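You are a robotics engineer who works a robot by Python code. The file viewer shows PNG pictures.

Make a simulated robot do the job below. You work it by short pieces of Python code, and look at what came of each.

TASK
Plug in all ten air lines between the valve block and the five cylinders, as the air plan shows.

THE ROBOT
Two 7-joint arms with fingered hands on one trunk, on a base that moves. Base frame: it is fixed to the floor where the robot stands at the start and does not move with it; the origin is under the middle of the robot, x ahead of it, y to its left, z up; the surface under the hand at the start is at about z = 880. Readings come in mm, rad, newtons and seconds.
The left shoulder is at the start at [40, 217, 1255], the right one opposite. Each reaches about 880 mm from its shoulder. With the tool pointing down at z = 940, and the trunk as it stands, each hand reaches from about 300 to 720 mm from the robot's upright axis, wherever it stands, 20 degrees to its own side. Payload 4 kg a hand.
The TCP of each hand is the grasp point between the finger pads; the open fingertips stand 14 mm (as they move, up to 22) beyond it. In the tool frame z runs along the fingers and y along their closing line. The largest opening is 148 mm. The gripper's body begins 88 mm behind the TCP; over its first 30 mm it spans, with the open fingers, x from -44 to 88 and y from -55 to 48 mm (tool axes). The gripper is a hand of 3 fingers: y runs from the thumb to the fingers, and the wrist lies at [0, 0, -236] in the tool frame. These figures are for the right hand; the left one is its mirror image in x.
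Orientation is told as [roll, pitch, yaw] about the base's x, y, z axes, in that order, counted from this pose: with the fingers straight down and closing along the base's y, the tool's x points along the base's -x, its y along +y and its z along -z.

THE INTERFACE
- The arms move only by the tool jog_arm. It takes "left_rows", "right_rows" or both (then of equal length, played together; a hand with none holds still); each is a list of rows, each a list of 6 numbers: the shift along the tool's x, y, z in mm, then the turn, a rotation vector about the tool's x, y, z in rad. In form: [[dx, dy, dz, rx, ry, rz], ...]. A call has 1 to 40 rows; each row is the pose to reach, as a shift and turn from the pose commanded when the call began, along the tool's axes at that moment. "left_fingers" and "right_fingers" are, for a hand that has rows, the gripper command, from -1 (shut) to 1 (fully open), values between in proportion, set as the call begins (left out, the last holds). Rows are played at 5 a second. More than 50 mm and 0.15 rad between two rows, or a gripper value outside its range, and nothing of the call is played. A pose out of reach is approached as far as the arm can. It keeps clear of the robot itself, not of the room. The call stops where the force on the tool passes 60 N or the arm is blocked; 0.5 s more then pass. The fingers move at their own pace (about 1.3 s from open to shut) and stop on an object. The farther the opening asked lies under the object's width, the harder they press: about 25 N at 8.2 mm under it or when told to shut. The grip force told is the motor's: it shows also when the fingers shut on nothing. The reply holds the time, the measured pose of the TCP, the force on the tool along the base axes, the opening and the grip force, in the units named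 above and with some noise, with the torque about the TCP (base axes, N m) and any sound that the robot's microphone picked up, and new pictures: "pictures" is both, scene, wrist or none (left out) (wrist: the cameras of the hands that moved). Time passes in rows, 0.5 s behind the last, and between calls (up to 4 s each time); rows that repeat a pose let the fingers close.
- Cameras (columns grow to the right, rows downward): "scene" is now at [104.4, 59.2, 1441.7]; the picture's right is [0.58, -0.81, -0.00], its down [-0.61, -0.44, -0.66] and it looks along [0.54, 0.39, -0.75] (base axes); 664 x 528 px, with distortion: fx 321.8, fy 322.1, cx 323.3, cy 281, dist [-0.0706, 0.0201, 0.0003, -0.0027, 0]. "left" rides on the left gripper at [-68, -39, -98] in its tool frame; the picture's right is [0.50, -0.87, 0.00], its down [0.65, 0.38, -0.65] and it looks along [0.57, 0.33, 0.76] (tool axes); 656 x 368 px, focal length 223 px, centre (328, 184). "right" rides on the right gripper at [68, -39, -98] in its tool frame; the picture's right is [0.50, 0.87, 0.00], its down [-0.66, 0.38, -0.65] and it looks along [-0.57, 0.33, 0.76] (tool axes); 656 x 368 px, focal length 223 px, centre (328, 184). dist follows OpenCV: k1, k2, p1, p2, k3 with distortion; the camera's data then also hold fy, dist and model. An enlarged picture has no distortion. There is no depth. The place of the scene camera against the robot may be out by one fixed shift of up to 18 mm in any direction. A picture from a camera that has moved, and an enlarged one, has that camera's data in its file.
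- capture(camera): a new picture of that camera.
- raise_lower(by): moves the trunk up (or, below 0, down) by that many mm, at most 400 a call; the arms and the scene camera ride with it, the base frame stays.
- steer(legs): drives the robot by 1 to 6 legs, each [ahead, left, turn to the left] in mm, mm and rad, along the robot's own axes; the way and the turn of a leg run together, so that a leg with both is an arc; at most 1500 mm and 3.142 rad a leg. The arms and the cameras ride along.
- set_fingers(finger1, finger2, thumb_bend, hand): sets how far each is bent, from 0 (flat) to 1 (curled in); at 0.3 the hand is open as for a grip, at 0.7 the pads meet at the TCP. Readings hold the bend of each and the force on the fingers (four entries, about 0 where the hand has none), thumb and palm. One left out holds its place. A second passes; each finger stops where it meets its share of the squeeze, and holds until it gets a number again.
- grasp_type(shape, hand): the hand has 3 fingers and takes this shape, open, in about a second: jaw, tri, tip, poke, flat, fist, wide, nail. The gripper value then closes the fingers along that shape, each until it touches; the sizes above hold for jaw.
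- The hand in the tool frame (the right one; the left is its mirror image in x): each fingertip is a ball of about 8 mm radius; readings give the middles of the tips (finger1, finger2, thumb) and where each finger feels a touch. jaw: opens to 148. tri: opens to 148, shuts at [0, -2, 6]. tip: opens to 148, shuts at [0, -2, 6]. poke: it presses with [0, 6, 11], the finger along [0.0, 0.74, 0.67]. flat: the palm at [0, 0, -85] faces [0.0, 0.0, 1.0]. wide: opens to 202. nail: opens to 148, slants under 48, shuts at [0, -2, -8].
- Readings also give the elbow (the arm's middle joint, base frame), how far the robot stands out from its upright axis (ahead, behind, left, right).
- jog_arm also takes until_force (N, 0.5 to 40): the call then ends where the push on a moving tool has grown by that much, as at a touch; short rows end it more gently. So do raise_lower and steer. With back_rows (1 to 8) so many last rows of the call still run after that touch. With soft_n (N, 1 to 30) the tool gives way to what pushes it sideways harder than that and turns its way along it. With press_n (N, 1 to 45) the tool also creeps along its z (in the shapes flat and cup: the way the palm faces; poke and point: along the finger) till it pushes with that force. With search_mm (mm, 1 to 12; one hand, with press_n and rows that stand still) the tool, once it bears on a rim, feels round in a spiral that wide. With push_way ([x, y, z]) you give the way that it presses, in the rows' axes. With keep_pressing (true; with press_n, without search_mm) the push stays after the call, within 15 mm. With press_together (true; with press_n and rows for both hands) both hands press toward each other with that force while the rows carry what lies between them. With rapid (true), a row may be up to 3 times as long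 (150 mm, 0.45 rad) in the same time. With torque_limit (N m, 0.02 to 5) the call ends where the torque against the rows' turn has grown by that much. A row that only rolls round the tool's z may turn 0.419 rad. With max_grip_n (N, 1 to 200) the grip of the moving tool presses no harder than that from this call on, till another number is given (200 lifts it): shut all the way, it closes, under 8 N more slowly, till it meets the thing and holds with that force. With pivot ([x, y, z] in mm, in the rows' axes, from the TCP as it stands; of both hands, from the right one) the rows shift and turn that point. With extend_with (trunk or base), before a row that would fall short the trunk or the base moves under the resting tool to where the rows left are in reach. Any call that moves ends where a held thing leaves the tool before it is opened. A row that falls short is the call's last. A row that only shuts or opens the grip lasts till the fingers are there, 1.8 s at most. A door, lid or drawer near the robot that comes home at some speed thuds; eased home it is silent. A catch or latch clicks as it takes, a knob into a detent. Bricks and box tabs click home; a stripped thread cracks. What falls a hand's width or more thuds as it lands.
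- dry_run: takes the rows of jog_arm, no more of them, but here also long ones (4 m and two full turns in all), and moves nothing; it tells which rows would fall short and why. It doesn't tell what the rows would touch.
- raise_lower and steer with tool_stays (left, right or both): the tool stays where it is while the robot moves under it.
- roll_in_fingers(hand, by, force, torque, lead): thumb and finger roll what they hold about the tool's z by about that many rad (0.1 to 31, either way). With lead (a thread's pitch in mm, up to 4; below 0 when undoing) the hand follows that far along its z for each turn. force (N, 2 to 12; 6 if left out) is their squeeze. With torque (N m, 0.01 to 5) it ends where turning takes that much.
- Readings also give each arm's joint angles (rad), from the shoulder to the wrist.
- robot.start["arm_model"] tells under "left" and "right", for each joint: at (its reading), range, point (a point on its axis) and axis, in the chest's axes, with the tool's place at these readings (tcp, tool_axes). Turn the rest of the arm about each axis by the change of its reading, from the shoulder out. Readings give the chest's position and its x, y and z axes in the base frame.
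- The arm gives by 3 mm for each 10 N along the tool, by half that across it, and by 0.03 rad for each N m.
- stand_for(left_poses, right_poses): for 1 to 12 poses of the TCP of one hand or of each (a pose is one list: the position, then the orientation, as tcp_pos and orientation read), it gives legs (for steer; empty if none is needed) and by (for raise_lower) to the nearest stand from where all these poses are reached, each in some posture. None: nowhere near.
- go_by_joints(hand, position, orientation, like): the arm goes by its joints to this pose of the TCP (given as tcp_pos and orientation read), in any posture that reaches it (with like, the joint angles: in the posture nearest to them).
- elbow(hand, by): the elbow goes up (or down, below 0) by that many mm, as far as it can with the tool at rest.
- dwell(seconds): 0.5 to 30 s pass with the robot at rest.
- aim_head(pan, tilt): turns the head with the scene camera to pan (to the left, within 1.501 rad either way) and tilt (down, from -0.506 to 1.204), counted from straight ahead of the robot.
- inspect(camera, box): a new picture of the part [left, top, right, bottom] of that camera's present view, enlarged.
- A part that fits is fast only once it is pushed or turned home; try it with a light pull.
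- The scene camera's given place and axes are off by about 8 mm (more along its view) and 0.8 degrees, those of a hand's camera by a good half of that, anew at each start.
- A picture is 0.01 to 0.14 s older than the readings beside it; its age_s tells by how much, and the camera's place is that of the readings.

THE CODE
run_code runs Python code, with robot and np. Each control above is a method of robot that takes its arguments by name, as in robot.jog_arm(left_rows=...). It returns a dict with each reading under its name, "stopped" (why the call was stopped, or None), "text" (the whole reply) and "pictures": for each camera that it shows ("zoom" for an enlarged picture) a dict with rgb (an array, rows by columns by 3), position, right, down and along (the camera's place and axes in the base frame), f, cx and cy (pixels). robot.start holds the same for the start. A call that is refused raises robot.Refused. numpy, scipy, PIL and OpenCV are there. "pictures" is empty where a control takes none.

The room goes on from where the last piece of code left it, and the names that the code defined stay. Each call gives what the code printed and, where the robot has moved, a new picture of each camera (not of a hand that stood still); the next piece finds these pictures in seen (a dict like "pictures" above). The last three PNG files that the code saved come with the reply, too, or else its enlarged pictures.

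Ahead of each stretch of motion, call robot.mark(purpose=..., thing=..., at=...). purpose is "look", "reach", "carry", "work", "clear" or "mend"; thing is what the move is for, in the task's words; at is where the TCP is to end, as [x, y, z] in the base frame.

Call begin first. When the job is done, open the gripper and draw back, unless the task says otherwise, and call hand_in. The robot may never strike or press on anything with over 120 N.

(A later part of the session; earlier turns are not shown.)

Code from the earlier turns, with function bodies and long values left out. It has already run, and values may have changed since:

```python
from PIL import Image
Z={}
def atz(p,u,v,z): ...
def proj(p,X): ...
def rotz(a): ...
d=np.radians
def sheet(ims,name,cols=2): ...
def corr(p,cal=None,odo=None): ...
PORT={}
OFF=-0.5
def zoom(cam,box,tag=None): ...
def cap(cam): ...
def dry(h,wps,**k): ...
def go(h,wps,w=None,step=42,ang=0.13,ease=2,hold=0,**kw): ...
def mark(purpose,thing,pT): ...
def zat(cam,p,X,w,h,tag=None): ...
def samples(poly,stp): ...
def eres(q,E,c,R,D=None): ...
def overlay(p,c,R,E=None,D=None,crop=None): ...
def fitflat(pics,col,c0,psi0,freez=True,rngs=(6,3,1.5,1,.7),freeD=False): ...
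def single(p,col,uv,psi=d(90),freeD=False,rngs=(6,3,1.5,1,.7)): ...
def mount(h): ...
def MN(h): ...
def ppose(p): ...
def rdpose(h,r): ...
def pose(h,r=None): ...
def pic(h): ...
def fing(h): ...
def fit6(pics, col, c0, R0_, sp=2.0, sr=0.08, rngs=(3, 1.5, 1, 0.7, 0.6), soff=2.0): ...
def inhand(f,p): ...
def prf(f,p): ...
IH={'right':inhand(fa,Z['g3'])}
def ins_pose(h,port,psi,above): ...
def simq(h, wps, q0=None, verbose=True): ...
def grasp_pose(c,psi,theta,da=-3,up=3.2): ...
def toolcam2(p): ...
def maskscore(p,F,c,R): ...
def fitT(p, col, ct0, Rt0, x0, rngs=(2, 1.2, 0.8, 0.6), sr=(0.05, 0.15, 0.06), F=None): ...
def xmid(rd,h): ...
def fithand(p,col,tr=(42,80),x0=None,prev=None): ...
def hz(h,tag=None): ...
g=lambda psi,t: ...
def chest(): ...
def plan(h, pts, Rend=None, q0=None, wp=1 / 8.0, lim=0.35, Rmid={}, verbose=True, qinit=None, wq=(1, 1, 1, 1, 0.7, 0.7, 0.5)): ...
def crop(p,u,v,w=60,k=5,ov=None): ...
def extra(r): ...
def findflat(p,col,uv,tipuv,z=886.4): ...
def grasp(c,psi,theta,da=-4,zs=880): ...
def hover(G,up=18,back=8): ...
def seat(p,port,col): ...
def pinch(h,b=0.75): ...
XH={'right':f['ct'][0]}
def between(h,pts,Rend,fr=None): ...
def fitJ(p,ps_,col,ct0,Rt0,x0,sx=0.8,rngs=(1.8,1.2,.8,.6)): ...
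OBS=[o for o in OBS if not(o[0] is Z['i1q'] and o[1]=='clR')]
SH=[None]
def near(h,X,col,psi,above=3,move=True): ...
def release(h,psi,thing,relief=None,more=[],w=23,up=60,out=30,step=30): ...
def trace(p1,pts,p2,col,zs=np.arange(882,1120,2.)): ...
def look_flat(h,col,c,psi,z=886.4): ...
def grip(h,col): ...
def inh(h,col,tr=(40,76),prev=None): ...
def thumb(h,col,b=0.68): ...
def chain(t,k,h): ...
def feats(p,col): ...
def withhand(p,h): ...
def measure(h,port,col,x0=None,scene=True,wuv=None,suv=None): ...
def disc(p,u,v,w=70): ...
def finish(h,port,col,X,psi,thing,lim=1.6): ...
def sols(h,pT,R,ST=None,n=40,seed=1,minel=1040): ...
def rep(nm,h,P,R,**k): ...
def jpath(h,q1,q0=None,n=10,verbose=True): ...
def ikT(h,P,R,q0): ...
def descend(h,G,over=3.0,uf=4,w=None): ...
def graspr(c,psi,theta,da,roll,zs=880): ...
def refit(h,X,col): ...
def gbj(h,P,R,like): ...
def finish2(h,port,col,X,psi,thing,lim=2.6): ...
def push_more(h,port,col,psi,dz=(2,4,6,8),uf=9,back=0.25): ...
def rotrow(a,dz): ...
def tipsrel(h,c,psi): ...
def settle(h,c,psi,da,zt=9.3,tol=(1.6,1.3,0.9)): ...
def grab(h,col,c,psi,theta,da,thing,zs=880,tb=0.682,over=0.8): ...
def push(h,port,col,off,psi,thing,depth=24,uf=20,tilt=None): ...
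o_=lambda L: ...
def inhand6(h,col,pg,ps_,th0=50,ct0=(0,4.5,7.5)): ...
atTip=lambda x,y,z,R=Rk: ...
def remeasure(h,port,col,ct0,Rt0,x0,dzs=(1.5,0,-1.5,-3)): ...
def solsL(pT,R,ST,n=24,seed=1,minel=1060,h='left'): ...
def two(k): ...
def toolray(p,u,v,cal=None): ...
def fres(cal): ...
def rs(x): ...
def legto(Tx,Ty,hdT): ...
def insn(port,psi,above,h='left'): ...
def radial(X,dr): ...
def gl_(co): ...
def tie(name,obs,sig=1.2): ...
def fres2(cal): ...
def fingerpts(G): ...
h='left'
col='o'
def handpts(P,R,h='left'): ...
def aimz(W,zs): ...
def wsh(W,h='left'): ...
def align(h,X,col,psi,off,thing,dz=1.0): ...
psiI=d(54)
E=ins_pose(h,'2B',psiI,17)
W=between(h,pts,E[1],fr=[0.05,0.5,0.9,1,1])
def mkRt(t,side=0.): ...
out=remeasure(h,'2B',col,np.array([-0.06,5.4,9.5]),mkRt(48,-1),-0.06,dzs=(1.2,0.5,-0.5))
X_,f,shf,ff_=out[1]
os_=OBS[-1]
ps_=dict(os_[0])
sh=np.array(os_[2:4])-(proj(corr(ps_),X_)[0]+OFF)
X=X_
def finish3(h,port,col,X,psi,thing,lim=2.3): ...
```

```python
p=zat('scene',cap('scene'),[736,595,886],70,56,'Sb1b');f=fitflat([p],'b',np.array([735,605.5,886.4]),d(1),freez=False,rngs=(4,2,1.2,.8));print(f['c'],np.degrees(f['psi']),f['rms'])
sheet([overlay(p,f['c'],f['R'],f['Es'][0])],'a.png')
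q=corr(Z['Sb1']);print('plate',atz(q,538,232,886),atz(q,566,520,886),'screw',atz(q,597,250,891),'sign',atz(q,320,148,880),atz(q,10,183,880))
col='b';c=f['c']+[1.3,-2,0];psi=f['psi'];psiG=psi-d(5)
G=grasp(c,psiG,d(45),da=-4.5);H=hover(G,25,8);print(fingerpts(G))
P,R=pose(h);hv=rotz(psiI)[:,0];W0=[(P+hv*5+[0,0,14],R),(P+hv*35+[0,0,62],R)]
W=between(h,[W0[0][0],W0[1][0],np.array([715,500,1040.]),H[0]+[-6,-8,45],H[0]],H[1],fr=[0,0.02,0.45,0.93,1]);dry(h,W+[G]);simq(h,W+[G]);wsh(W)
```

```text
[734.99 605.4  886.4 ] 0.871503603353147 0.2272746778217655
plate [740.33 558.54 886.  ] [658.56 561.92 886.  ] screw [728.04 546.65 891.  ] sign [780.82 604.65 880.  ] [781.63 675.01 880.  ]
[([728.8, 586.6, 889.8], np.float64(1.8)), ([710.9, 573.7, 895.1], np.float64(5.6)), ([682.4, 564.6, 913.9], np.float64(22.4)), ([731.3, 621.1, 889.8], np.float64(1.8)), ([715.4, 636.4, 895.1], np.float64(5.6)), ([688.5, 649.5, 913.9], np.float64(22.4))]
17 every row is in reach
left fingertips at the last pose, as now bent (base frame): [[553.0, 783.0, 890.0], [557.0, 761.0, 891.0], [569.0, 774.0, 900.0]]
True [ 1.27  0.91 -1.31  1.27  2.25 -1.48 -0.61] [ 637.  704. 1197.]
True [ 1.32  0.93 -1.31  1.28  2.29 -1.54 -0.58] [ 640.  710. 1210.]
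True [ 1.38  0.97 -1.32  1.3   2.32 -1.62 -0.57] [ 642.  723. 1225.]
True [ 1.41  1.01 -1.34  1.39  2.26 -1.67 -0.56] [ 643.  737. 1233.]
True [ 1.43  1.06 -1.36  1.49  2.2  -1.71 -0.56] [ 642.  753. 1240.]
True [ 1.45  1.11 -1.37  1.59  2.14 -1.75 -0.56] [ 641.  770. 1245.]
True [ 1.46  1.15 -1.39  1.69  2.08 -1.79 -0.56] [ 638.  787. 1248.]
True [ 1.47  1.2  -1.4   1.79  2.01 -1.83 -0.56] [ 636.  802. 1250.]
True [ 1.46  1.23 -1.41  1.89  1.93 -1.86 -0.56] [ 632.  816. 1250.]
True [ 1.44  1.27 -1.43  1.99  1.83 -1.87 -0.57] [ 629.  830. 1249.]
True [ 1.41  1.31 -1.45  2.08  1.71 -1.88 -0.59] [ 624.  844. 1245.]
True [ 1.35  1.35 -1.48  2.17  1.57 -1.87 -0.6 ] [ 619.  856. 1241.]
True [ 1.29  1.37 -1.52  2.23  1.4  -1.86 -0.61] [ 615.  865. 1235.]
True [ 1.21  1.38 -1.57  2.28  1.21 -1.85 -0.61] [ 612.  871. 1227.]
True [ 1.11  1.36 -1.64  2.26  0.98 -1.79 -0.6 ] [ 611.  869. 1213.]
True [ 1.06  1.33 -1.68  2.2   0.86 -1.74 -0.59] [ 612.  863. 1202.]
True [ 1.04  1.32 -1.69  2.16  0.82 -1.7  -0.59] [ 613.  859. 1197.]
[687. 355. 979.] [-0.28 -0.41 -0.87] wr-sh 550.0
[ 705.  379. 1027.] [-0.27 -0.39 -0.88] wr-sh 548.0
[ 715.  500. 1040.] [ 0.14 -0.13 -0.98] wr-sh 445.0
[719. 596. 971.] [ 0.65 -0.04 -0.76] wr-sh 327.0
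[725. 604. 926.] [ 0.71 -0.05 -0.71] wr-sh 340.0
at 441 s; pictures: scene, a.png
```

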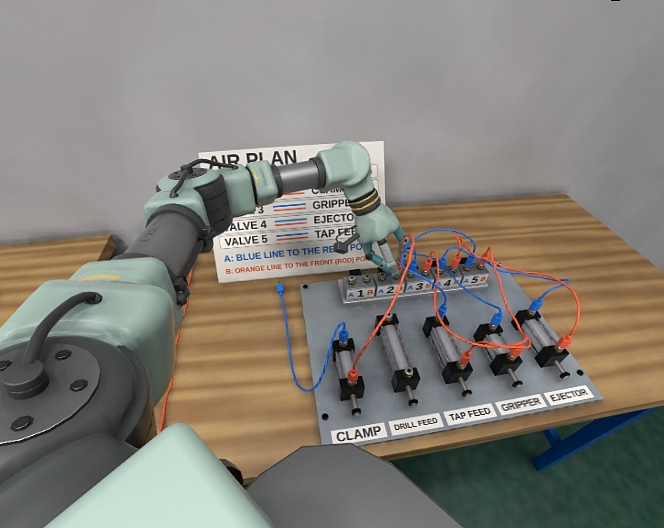

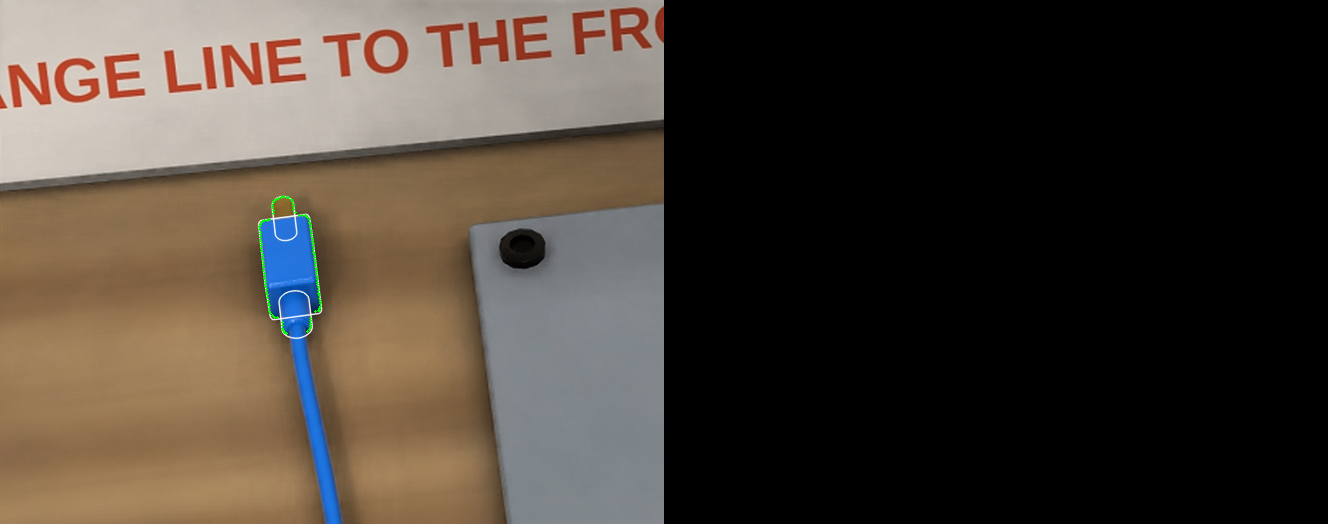

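```python
r=release(h,psiI,'orange air line at valve port 2B',up=62,out=38,w=25)
im=seat(zat('scene',cap('scene'),PORT['2B']+[0,0,15],50,40),'2B','o');Image.fromarray(im).save('b.png')
psiG=psi-d(2);G=grasp(c,psiG,d(46),da=-4.5);H=hover(G,25,8)
W=between(h,[np.array([715,500,1040.]),H[0]+[-6,-8,45],H[0]],H[1],fr=[0.45,0.93,1]);r=dry(h,W+[G])
if 'every row' in r['text']:
    mark('reach','blue air line of the clamp, free plug',G[0]);go(h,W,hold=1);fing(h)
    f=look_flat(h,col,c,psi)
```

```text
stop None t 442.8 p [ 704.22  381.62 1028.86] z [-0.28 -0.4  -0.87] F [ 0.09 -0.44  1.1 ] w 27.1 0.0 q [ 1.39  0.99 -1.33  1.32  2.36 -1.6  -0.55] el [ 644.  728. 1227.] ch 1258.1 {}
heard None
2B gap -0.9 xy [-0.07 -0.23] n 83
16 every row is in reach
left fingertips at the last pose, as now bent (base frame): [[552.0, 788.0, 890.0], [560.0, 753.0, 890.0], [577.0, 775.0, 912.0]]
stop None t 446.5 p [726.04 603.62 925.59] z [ 0.72 -0.02 -0.69] F [ 0.1  -0.03 -1.1 ] w 27.1 0.0 q [ 1.14  1.33 -1.74  2.25  0.94 -1.87 -0.48] el [ 616.  859. 1206.] ch 1256.1 {}
tips [[-18.2, 10.3, 5.9], [17.6, 9.7, 5.8], [0.4, -20.8, 6.0]] bend [0.63, 0.63, 0.63] ff [0.0, 0.0, 0.0, 0.0, 0.0, 0.1] touch None
plug [734.85 603.27 886.4 ] psi 1.0 rms 0.16 [101] moved [-1.45 -0.13]
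at 446 s; pictures: scene, left, b.png, a.png
```

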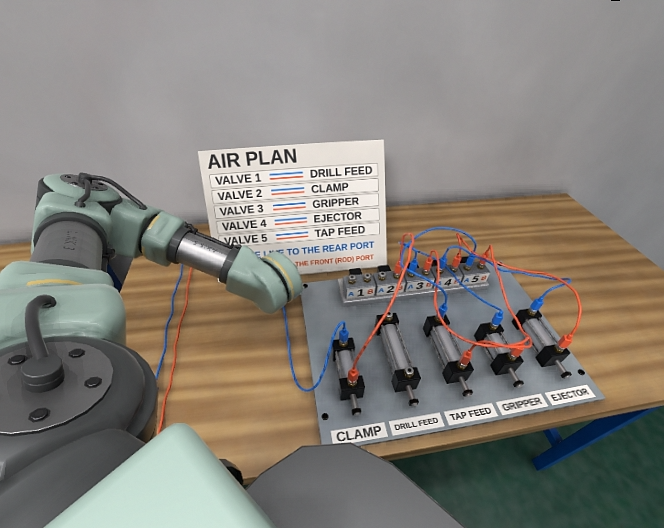

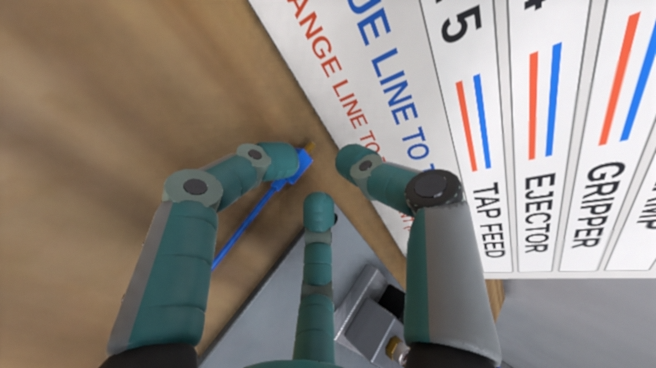

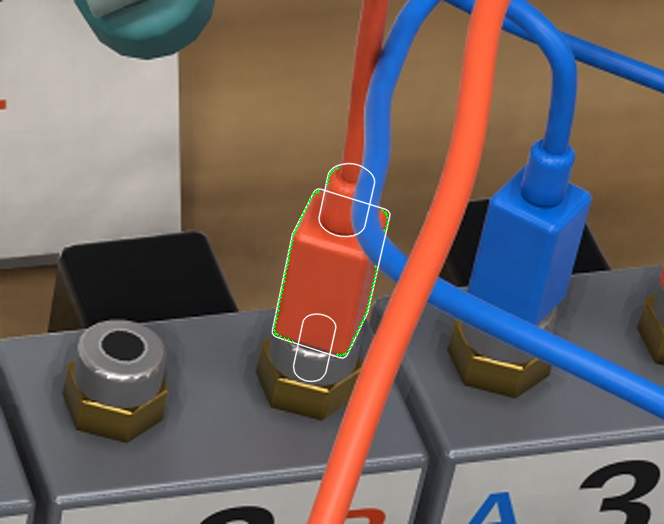

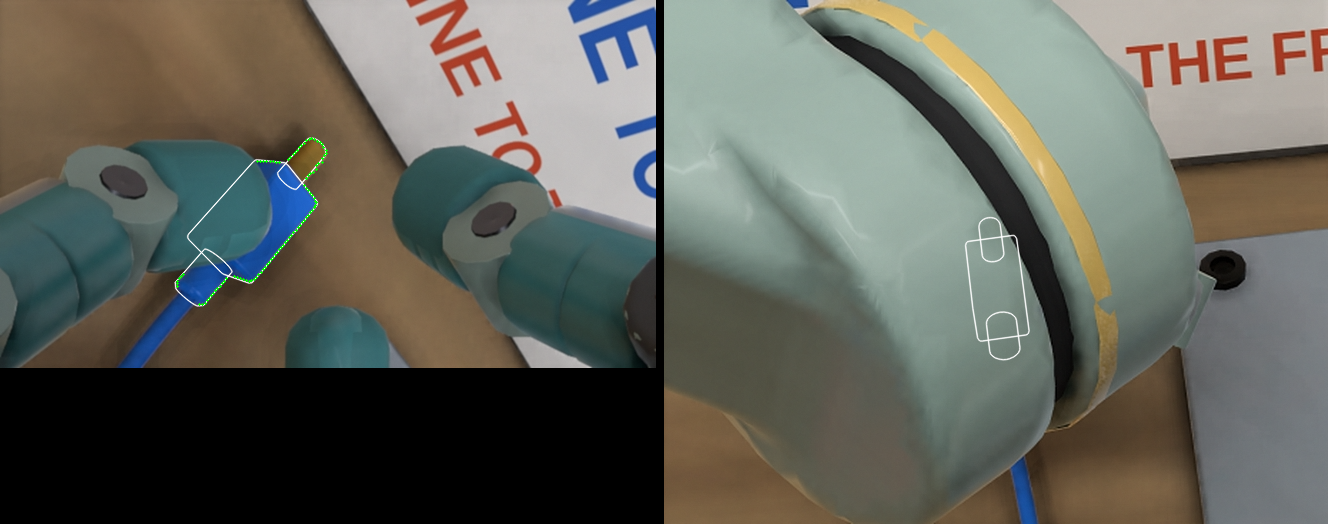

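```python
c=0.85*f['c']+0.15*c
f=grab(h,col,c,psiG,d(46),-4.3,'blue air line of the clamp, free plug')
```

```text
stop None t 448.3 p [730.86 605.31 900.38] z [ 0.72 -0.01 -0.69] F [-0.11  0.75 -0.3 ] w 27.1 0.1 q [ 1.09  1.3  -1.75  2.19  0.88 -1.81 -0.47] el [ 616.  853. 1194.] ch 1256.3 {}
tips [[-18.2, 10.3, 5.9], [17.6, 9.7, 5.8], [0.4, -20.8, 6.0]] bend [0.63, 0.63, 0.63] ff [0.0, 0.1, 0.1, 0.0, 0.1, 0.1] touch None
off [-0.8   1.95 -0.74]
tips [[-7.1, 19.7, 8.8], [-7.0, -15.8, 8.8]]
stop None t 449.2 p [730.78 605.19 900.37] z [ 0.72 -0.01 -0.69] F [ 0.13  0.9  -0.5 ] w 10.9 11.7 q [ 1.09  1.3  -1.75  2.19  0.88 -1.81 -0.47] el [ 616.  853. 1194.] ch 1256.3 {}
tips [[-11.7, 2.3, 2.3], [11.9, 2.2, 2.7], [0.4, -20.8, 6.0]] bend [0.7, 0.7, 0.63] ff [11.5, 11.5, 0.1, 0.1, 0.0, 0.0] touch [[-6.8, 2.1, 1.7], [7.2, 2.0, 2.3], None]
ct [0.   0.39 9.13] theta 41.7 side -0.2 roll -1.7 tip [ -0.07 -17.08  24.7 ] | pinch a,u [-5.8  3.7] thumb [13.73 16.41] | bias -0.17 rms 0.14 n 80 sdrot [1.51 0.99 0.56]
at 449 s; pictures: scene, left, a.png
```

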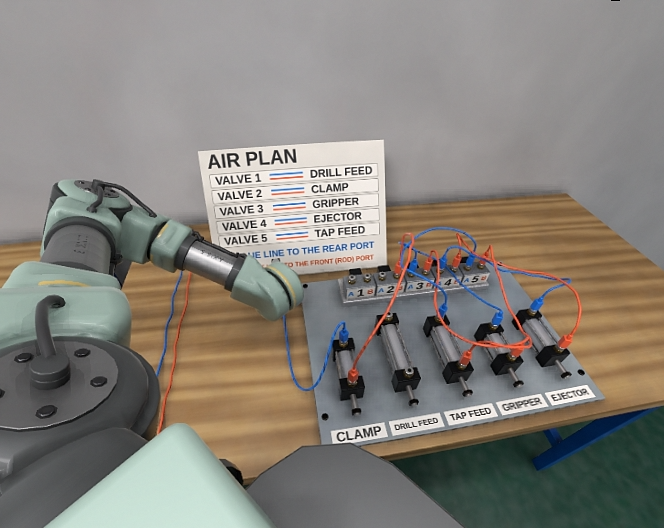

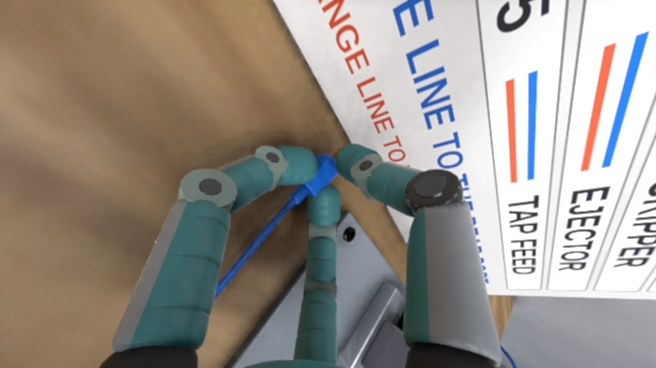

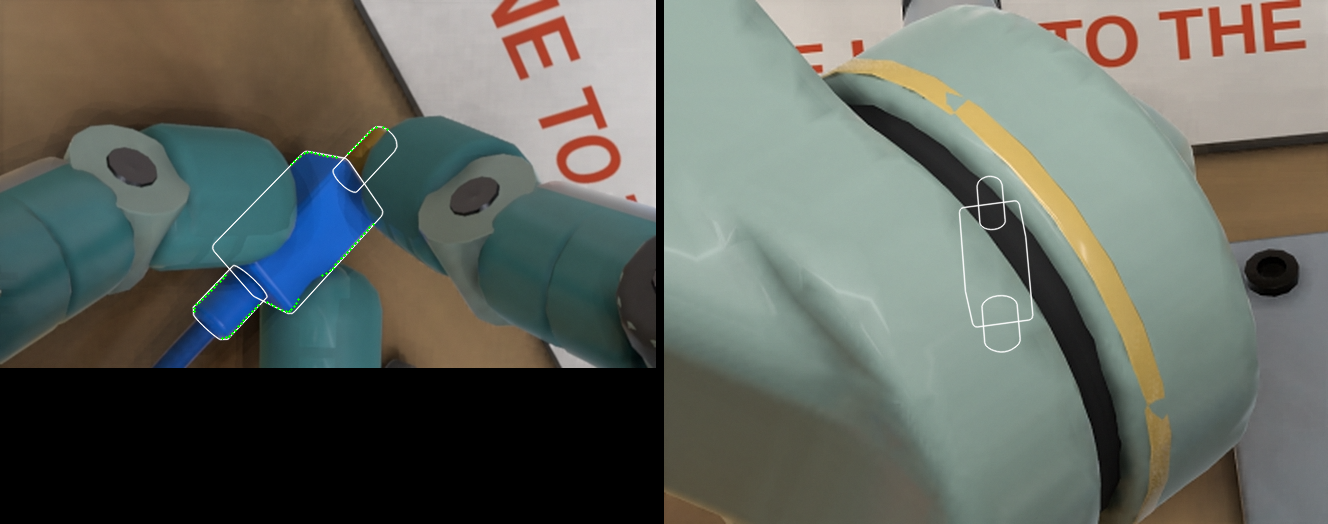

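```python
f=thumb(h,col,0.684)
psiI=d(52);E=ins_pose(h,'2A',psiI,17);print(E[0],E[1][:,2],handpts(*ins_pose(h,'2A',psiI,-10)))
P,R=pose(h)
pts=[P+[-6,0,40],np.array([705,560,1005.]),np.array([696,480,1022.]),E[0]+[6,36,10],E[0]]
W=between(h,pts,E[1],fr=[0.05,0.5,0.9,1,1]);dry(h,W);simq(h,W);wsh(W)
```

```text
stop None t 450.1 p [730.82 605.29 900.38] z [ 0.72 -0.01 -0.69] F [-0.32 -0.02 -0.2 ] w 3.5 13.3 q [ 1.09  1.3  -1.75  2.19  0.88 -1.81 -0.47] el [ 616.  853. 1194.] ch 1256.3 {}
tips [[-12.1, 4.4, 2.8], [12.0, 4.6, 3.1], [-0.2, -10.1, 6.0]] bend [0.69, 0.69, 0.69] ff [11.7, 11.8, 0.0, 0.0, 3.4, 0.0] touch [[-5.7, 4.1, 2.9], [7.0, 3.8, 3.2], [0.1, -5.3, 10.2]]
ct [0.02 4.   9.58] theta 51.3 side -0.4 roll -2.2 tip [ -0.15 -10.64  27.83] | pinch a,u [-5.48  3.76] thumb [ 6.03 13.24] | bias -0.19 rms 0.20 n 64 sdrot [1.58 0.7  0.45]
[683.13 387.26 997.99] [-0.4  -0.48 -0.78] {'thD': array([700., 407., 965.]), 'thM': array([723., 435., 975.]), 'thB': array([ 739.,  454., 1016.]), 'f1M': array([ 719.,  369., 1018.]), 'f2M': array([ 659.,  420., 1017.]), 'cam': array([ 690.,  501., 1023.]), 'wr': array([ 777.,  501., 1155.])}
17 every row is in reach
left fingertips at the last pose, as now bent (base frame): [[551.0, 548.0, 998.0], [573.0, 537.0, 998.0], [566.0, 551.0, 987.0]]
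True [ 1.12  1.32 -1.73  2.2   0.93 -1.81 -0.49] [ 618.  854. 1201.]
True [ 1.19  1.36 -1.69  2.25  1.05 -1.83 -0.52] [ 616.  864. 1214.]
True [ 1.25  1.39 -1.64  2.25  1.22 -1.79 -0.57] [ 614.  872. 1226.]
True [ 1.31  1.41 -1.59  2.22  1.38 -1.76 -0.61] [ 613.  876. 1234.]
True [ 1.36  1.41 -1.56  2.17  1.53 -1.74 -0.64] [ 613.  876. 1240.]
True [ 1.4   1.41 -1.53  2.11  1.66 -1.72 -0.66] [ 614.  874. 1243.]
True [ 1.42  1.4  -1.5   2.04  1.79 -1.69 -0.69] [ 616.  870. 1246.]
True [ 1.44  1.38 -1.49  1.96  1.9  -1.67 -0.71] [ 618.  866. 1247.]
True [ 1.44  1.37 -1.48  1.88  2.01 -1.64 -0.74] [ 620.  861. 1248.]
True [ 1.45  1.35 -1.47  1.8   2.11 -1.62 -0.76] [ 622.  855. 1247.]
True [ 1.44  1.33 -1.46  1.72  2.22 -1.6  -0.79] [ 625.  848. 1246.]
True [ 1.43  1.3  -1.45  1.63  2.31 -1.57 -0.81] [ 628.  838. 1244.]
True [ 1.41  1.27 -1.45  1.55  2.41 -1.55 -0.83] [ 632.  826. 1240.]
True [ 1.38  1.21 -1.44  1.46  2.49 -1.51 -0.84] [ 636.  806. 1232.]
True [ 1.35  1.12 -1.44  1.36  2.55 -1.45 -0.86] [ 641.  777. 1220.]
True [ 1.34  1.06 -1.44  1.32  2.53 -1.43 -0.85] [ 643.  755. 1215.]
True [ 1.34  1.03 -1.44  1.3   2.52 -1.41 -0.85] [ 643.  744. 1212.]
[725. 605. 940.] [ 0.67 -0.01 -0.74] wr-sh 335.0
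[ 705.  560. 1005.] [ 0.13 -0.13 -0.98] wr-sh 411.0
[ 696.  480. 1022.] [-0.32 -0.4  -0.86] wr-sh 509.0
[ 689.  423. 1008.] [-0.4  -0.48 -0.78] wr-sh 536.0
[683. 387. 998.] [-0.4  -0.48 -0.78] wr-sh 545.0
at 450 s; pictures: scene, left, a.png
```

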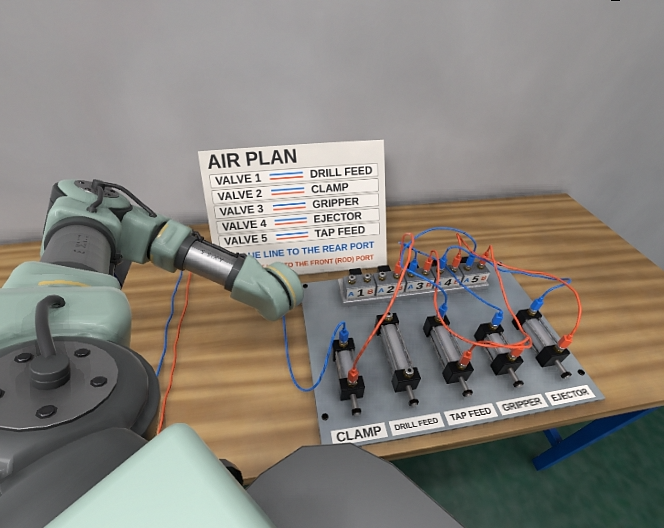

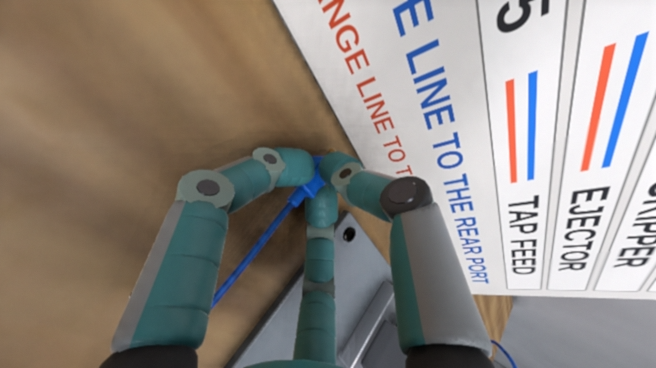

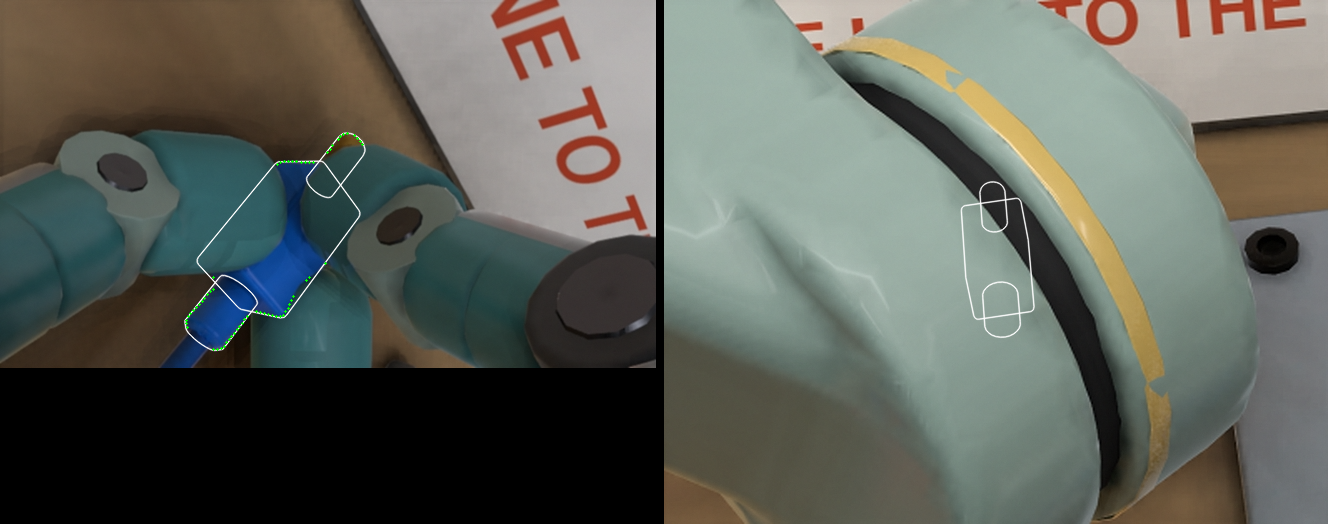

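```python
IH0=IH[h]
mark('carry','blue air line to valve port 2A',E[0]);go(h,W,hold=1);fing(h)
X=measure(h,'2A',col)
```

```text
stop None t 454.0 p [683.15 385.77 996.53] z [-0.4  -0.48 -0.78] F [ 0.97 -0.25 -0.8 ] w 2.7 12.5 q [ 1.32  1.04 -1.41  1.32  2.5  -1.42 -0.84] el [ 641.  752. 1212.] ch 1260.7 {}
tips [[-12.1, 4.4, 2.8], [11.6, 5.5, 2.6], [-0.5, -8.8, 5.8]] bend [0.69, 0.69, 0.69] ff [11.3, 11.1, 0.0, 0.0, 2.9, 0.0] touch [[-6.2, 3.2, 2.9], [6.9, 5.1, 3.0], [0.0, -4.3, 9.5]]
ct [ 0.02  4.92 10.29] theta 53.8 side -0.4 roll -1.2 tip [-0.13 -8.9  29.17] | pinch a,u [-6.14  4.46] thumb [ 4.48 13.73] | bias -0.19 rms 0.11 n 53 sdrot [1.77 0.66 0.45]
wrist hole [ 0.51 -2.46  0.  ] scene hole [-0.42  0.22  0.  ] tri [ 0.23 -0.39  0.45] [1.0, 1.0]
joint ct [-0.89  3.5   8.33] tip [ -0.61 -10.72  26.9 ] n 59 78 rms 0.11
port [ 0.69 -0.92  1.11] tip-port [-0.6   0.35 15.06] axis [ 0.   -0.02 -1.  ]
at 454 s; pictures: scene, left, a.png
```

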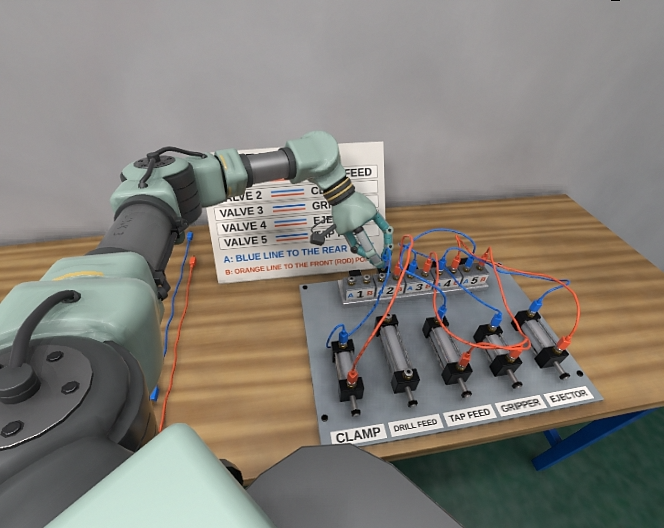

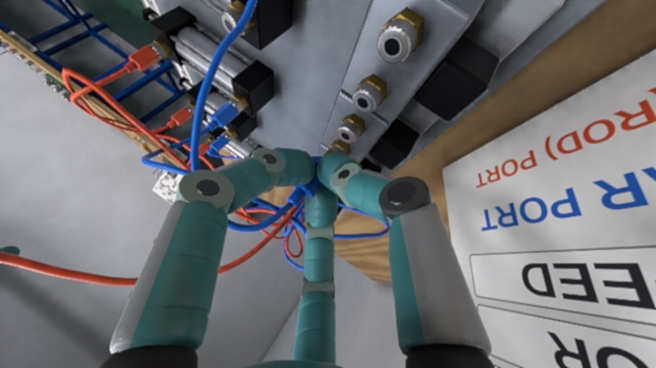

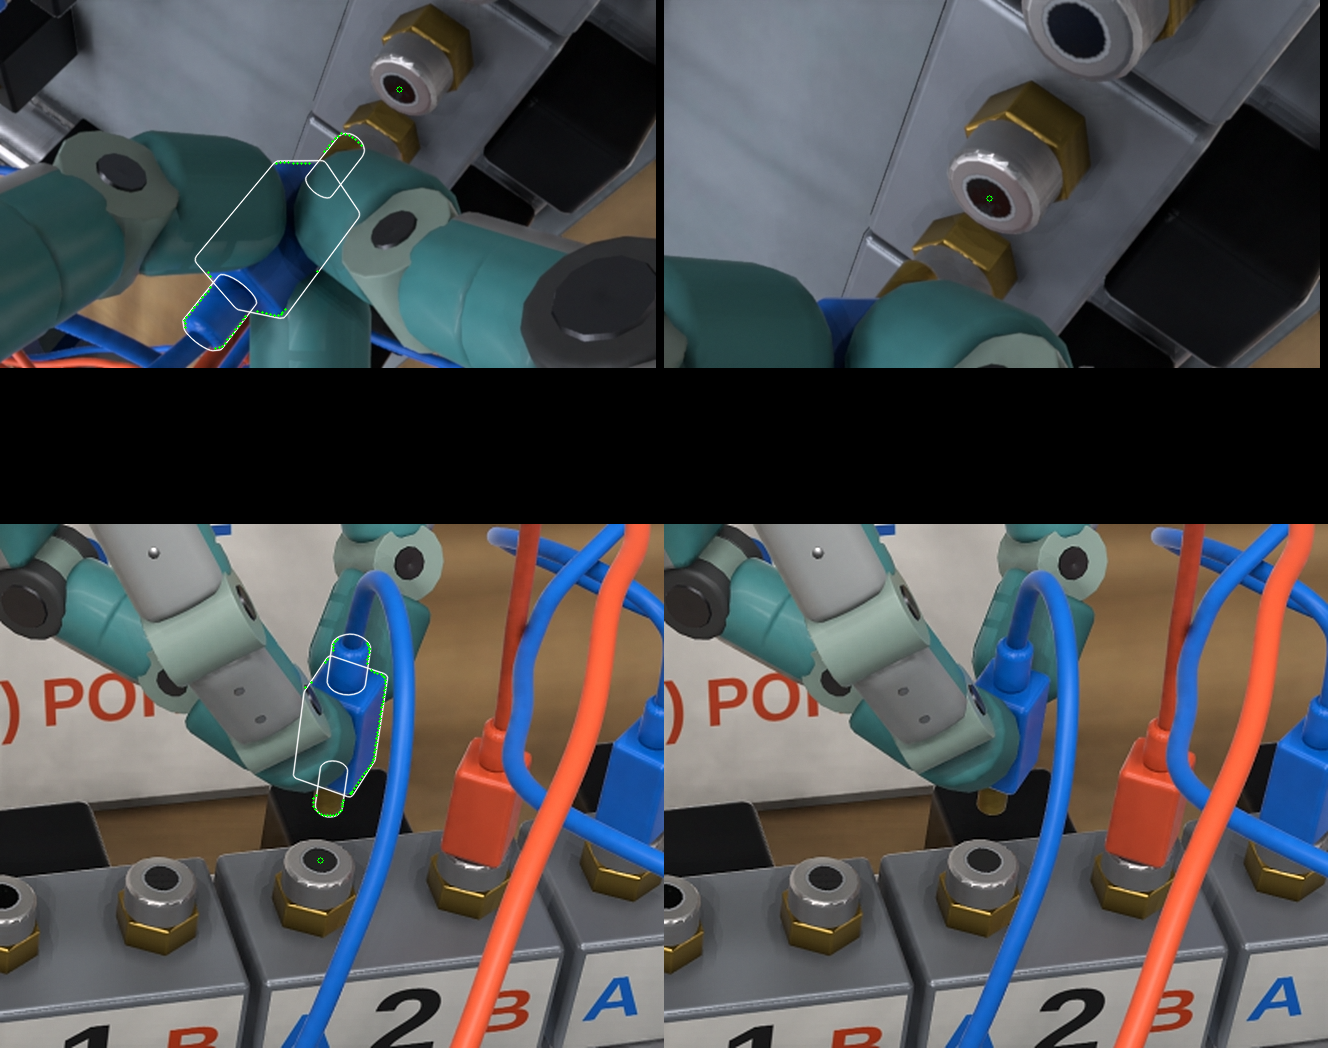

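```python
r=finish3(h,'2A',col,X,psiI,'blue air line into valve port 2A')
```

```text
stop None t 454.8 p [683.03 384.62 984.62] z [-0.39 -0.47 -0.79] F [-0.41  0.   -0.7 ] w 2.7 12.5 q [ 1.3   1.03 -1.42  1.32  2.47 -1.39 -0.82] el [ 642.  747. 1207.] ch 1260.6 {}
tips [[-12.1, 4.4, 2.8], [11.6, 5.5, 2.6], [-0.5, -8.8, 5.8]] bend [0.69, 0.69, 0.69] ff [11.3, 11.2, 0.0, 0.1, 2.8, 0.1] touch [[-5.6, 3.7, 3.6], [7.3, 4.5, 3.0], [-0.2, -3.7, 8.1]]
tip-port [-1.07 -0.81  3.  ] axis [-0.01 -0.01 -1.  ] n 58 shift in hand [0.01 0.38 0.33]
joint ct [-0.79  3.82  8.64] tip [ -0.69 -10.46  27.18] n 58 76 rms 0.10
tip-port [-0.81 -0.66  2.98] axis [-0.  0. -1.]
stop None t 457.5 p [685.3  385.49 967.98] z [-0.31 -0.39 -0.87] F [-0.6   2.84 14.8 ] w 1.6 15.5 q [ 1.33  0.99 -1.47  1.33  2.33 -1.4  -0.71] el [ 645.  731. 1213.] ch 1262.0 {'heard': 'snap'}
tips [[-11.6, 5.4, 2.3], [10.9, 5.9, 1.4], [-1.0, -6.7, 3.8]] bend [0.69, 0.7, 0.7] ff [15.0, 13.7, 0.0, 0.0, 2.1, 0.0] touch [[-7.2, 4.8, 3.2], [5.5, 6.2, 2.3], [0.5, -1.4, 7.5]]
tilt 8 went [  2.27   0.86 -16.64] heard snap
2A gap 0.1 xy [0.01 0.02] n 19
at 458 s; pictures: scene, left, near.png, refit.png, a.png
```

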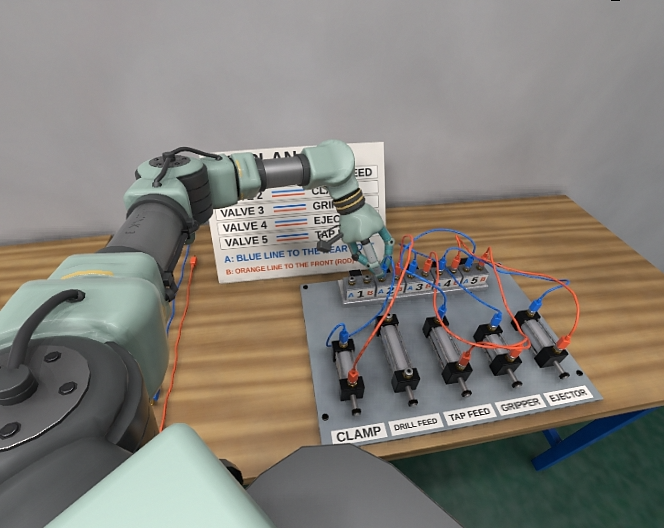

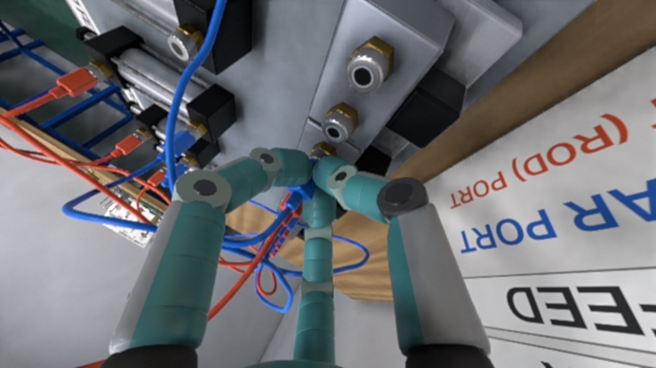

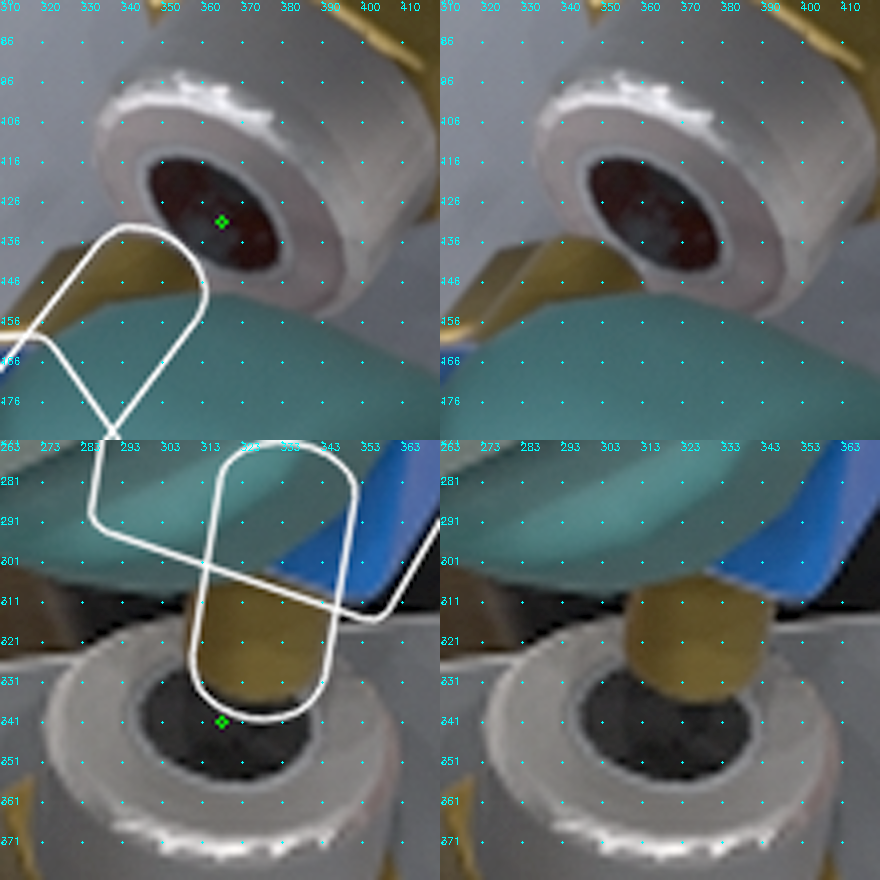

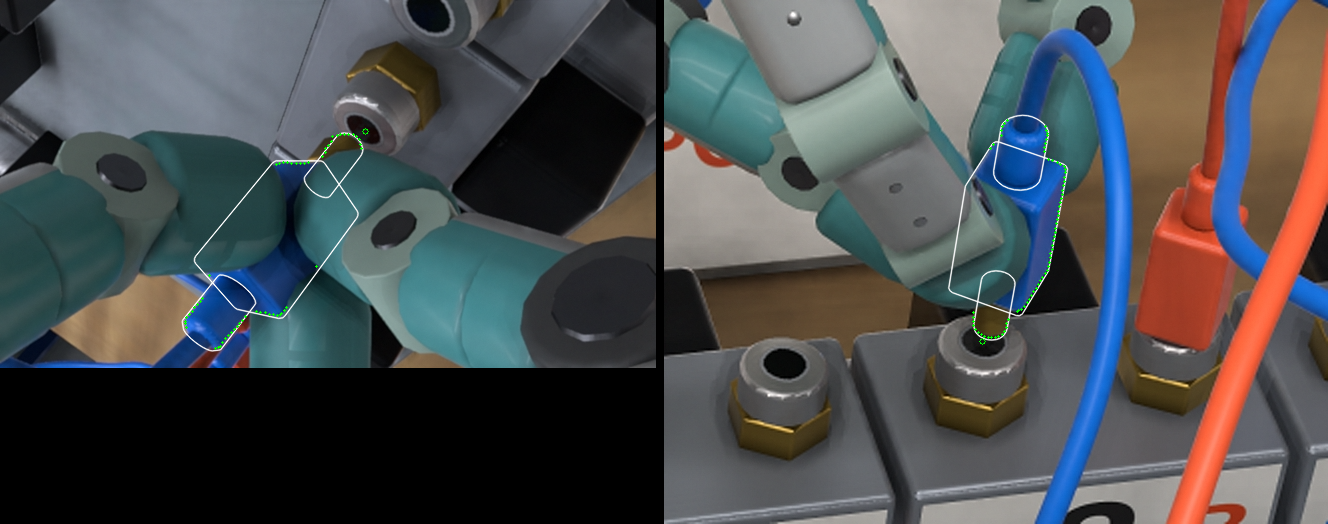

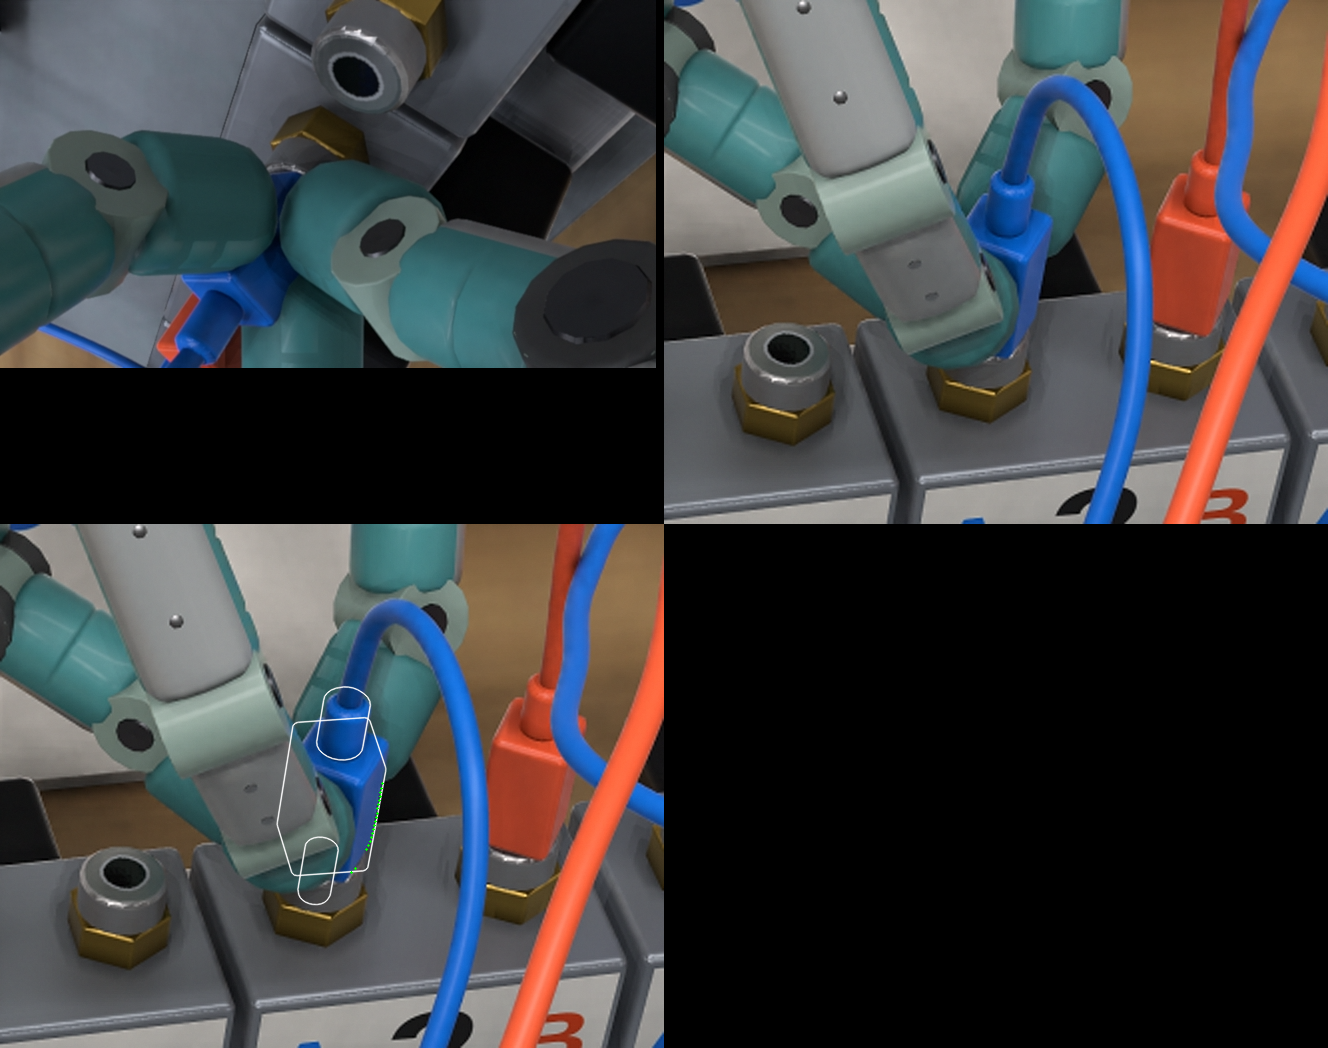

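```python
pS=zoom('scene',[315,225,475,400],'Sd');pR=zoom('right',[380,0,580,112],'Rd');pL=zoom('left',[0,0,330,368],'Ld')
Image.fromarray(np.asarray(pS['rgb'],np.uint8)).resize((pS['rgb'].shape[1]*2,pS['rgb'].shape[0]*2)).save('a.png');sheet([pR,pL],'b.png');print(pS['rgb'].shape)
```

```text
(524, 664, 3)
at 458 s; pictures: a.png, b.png
```

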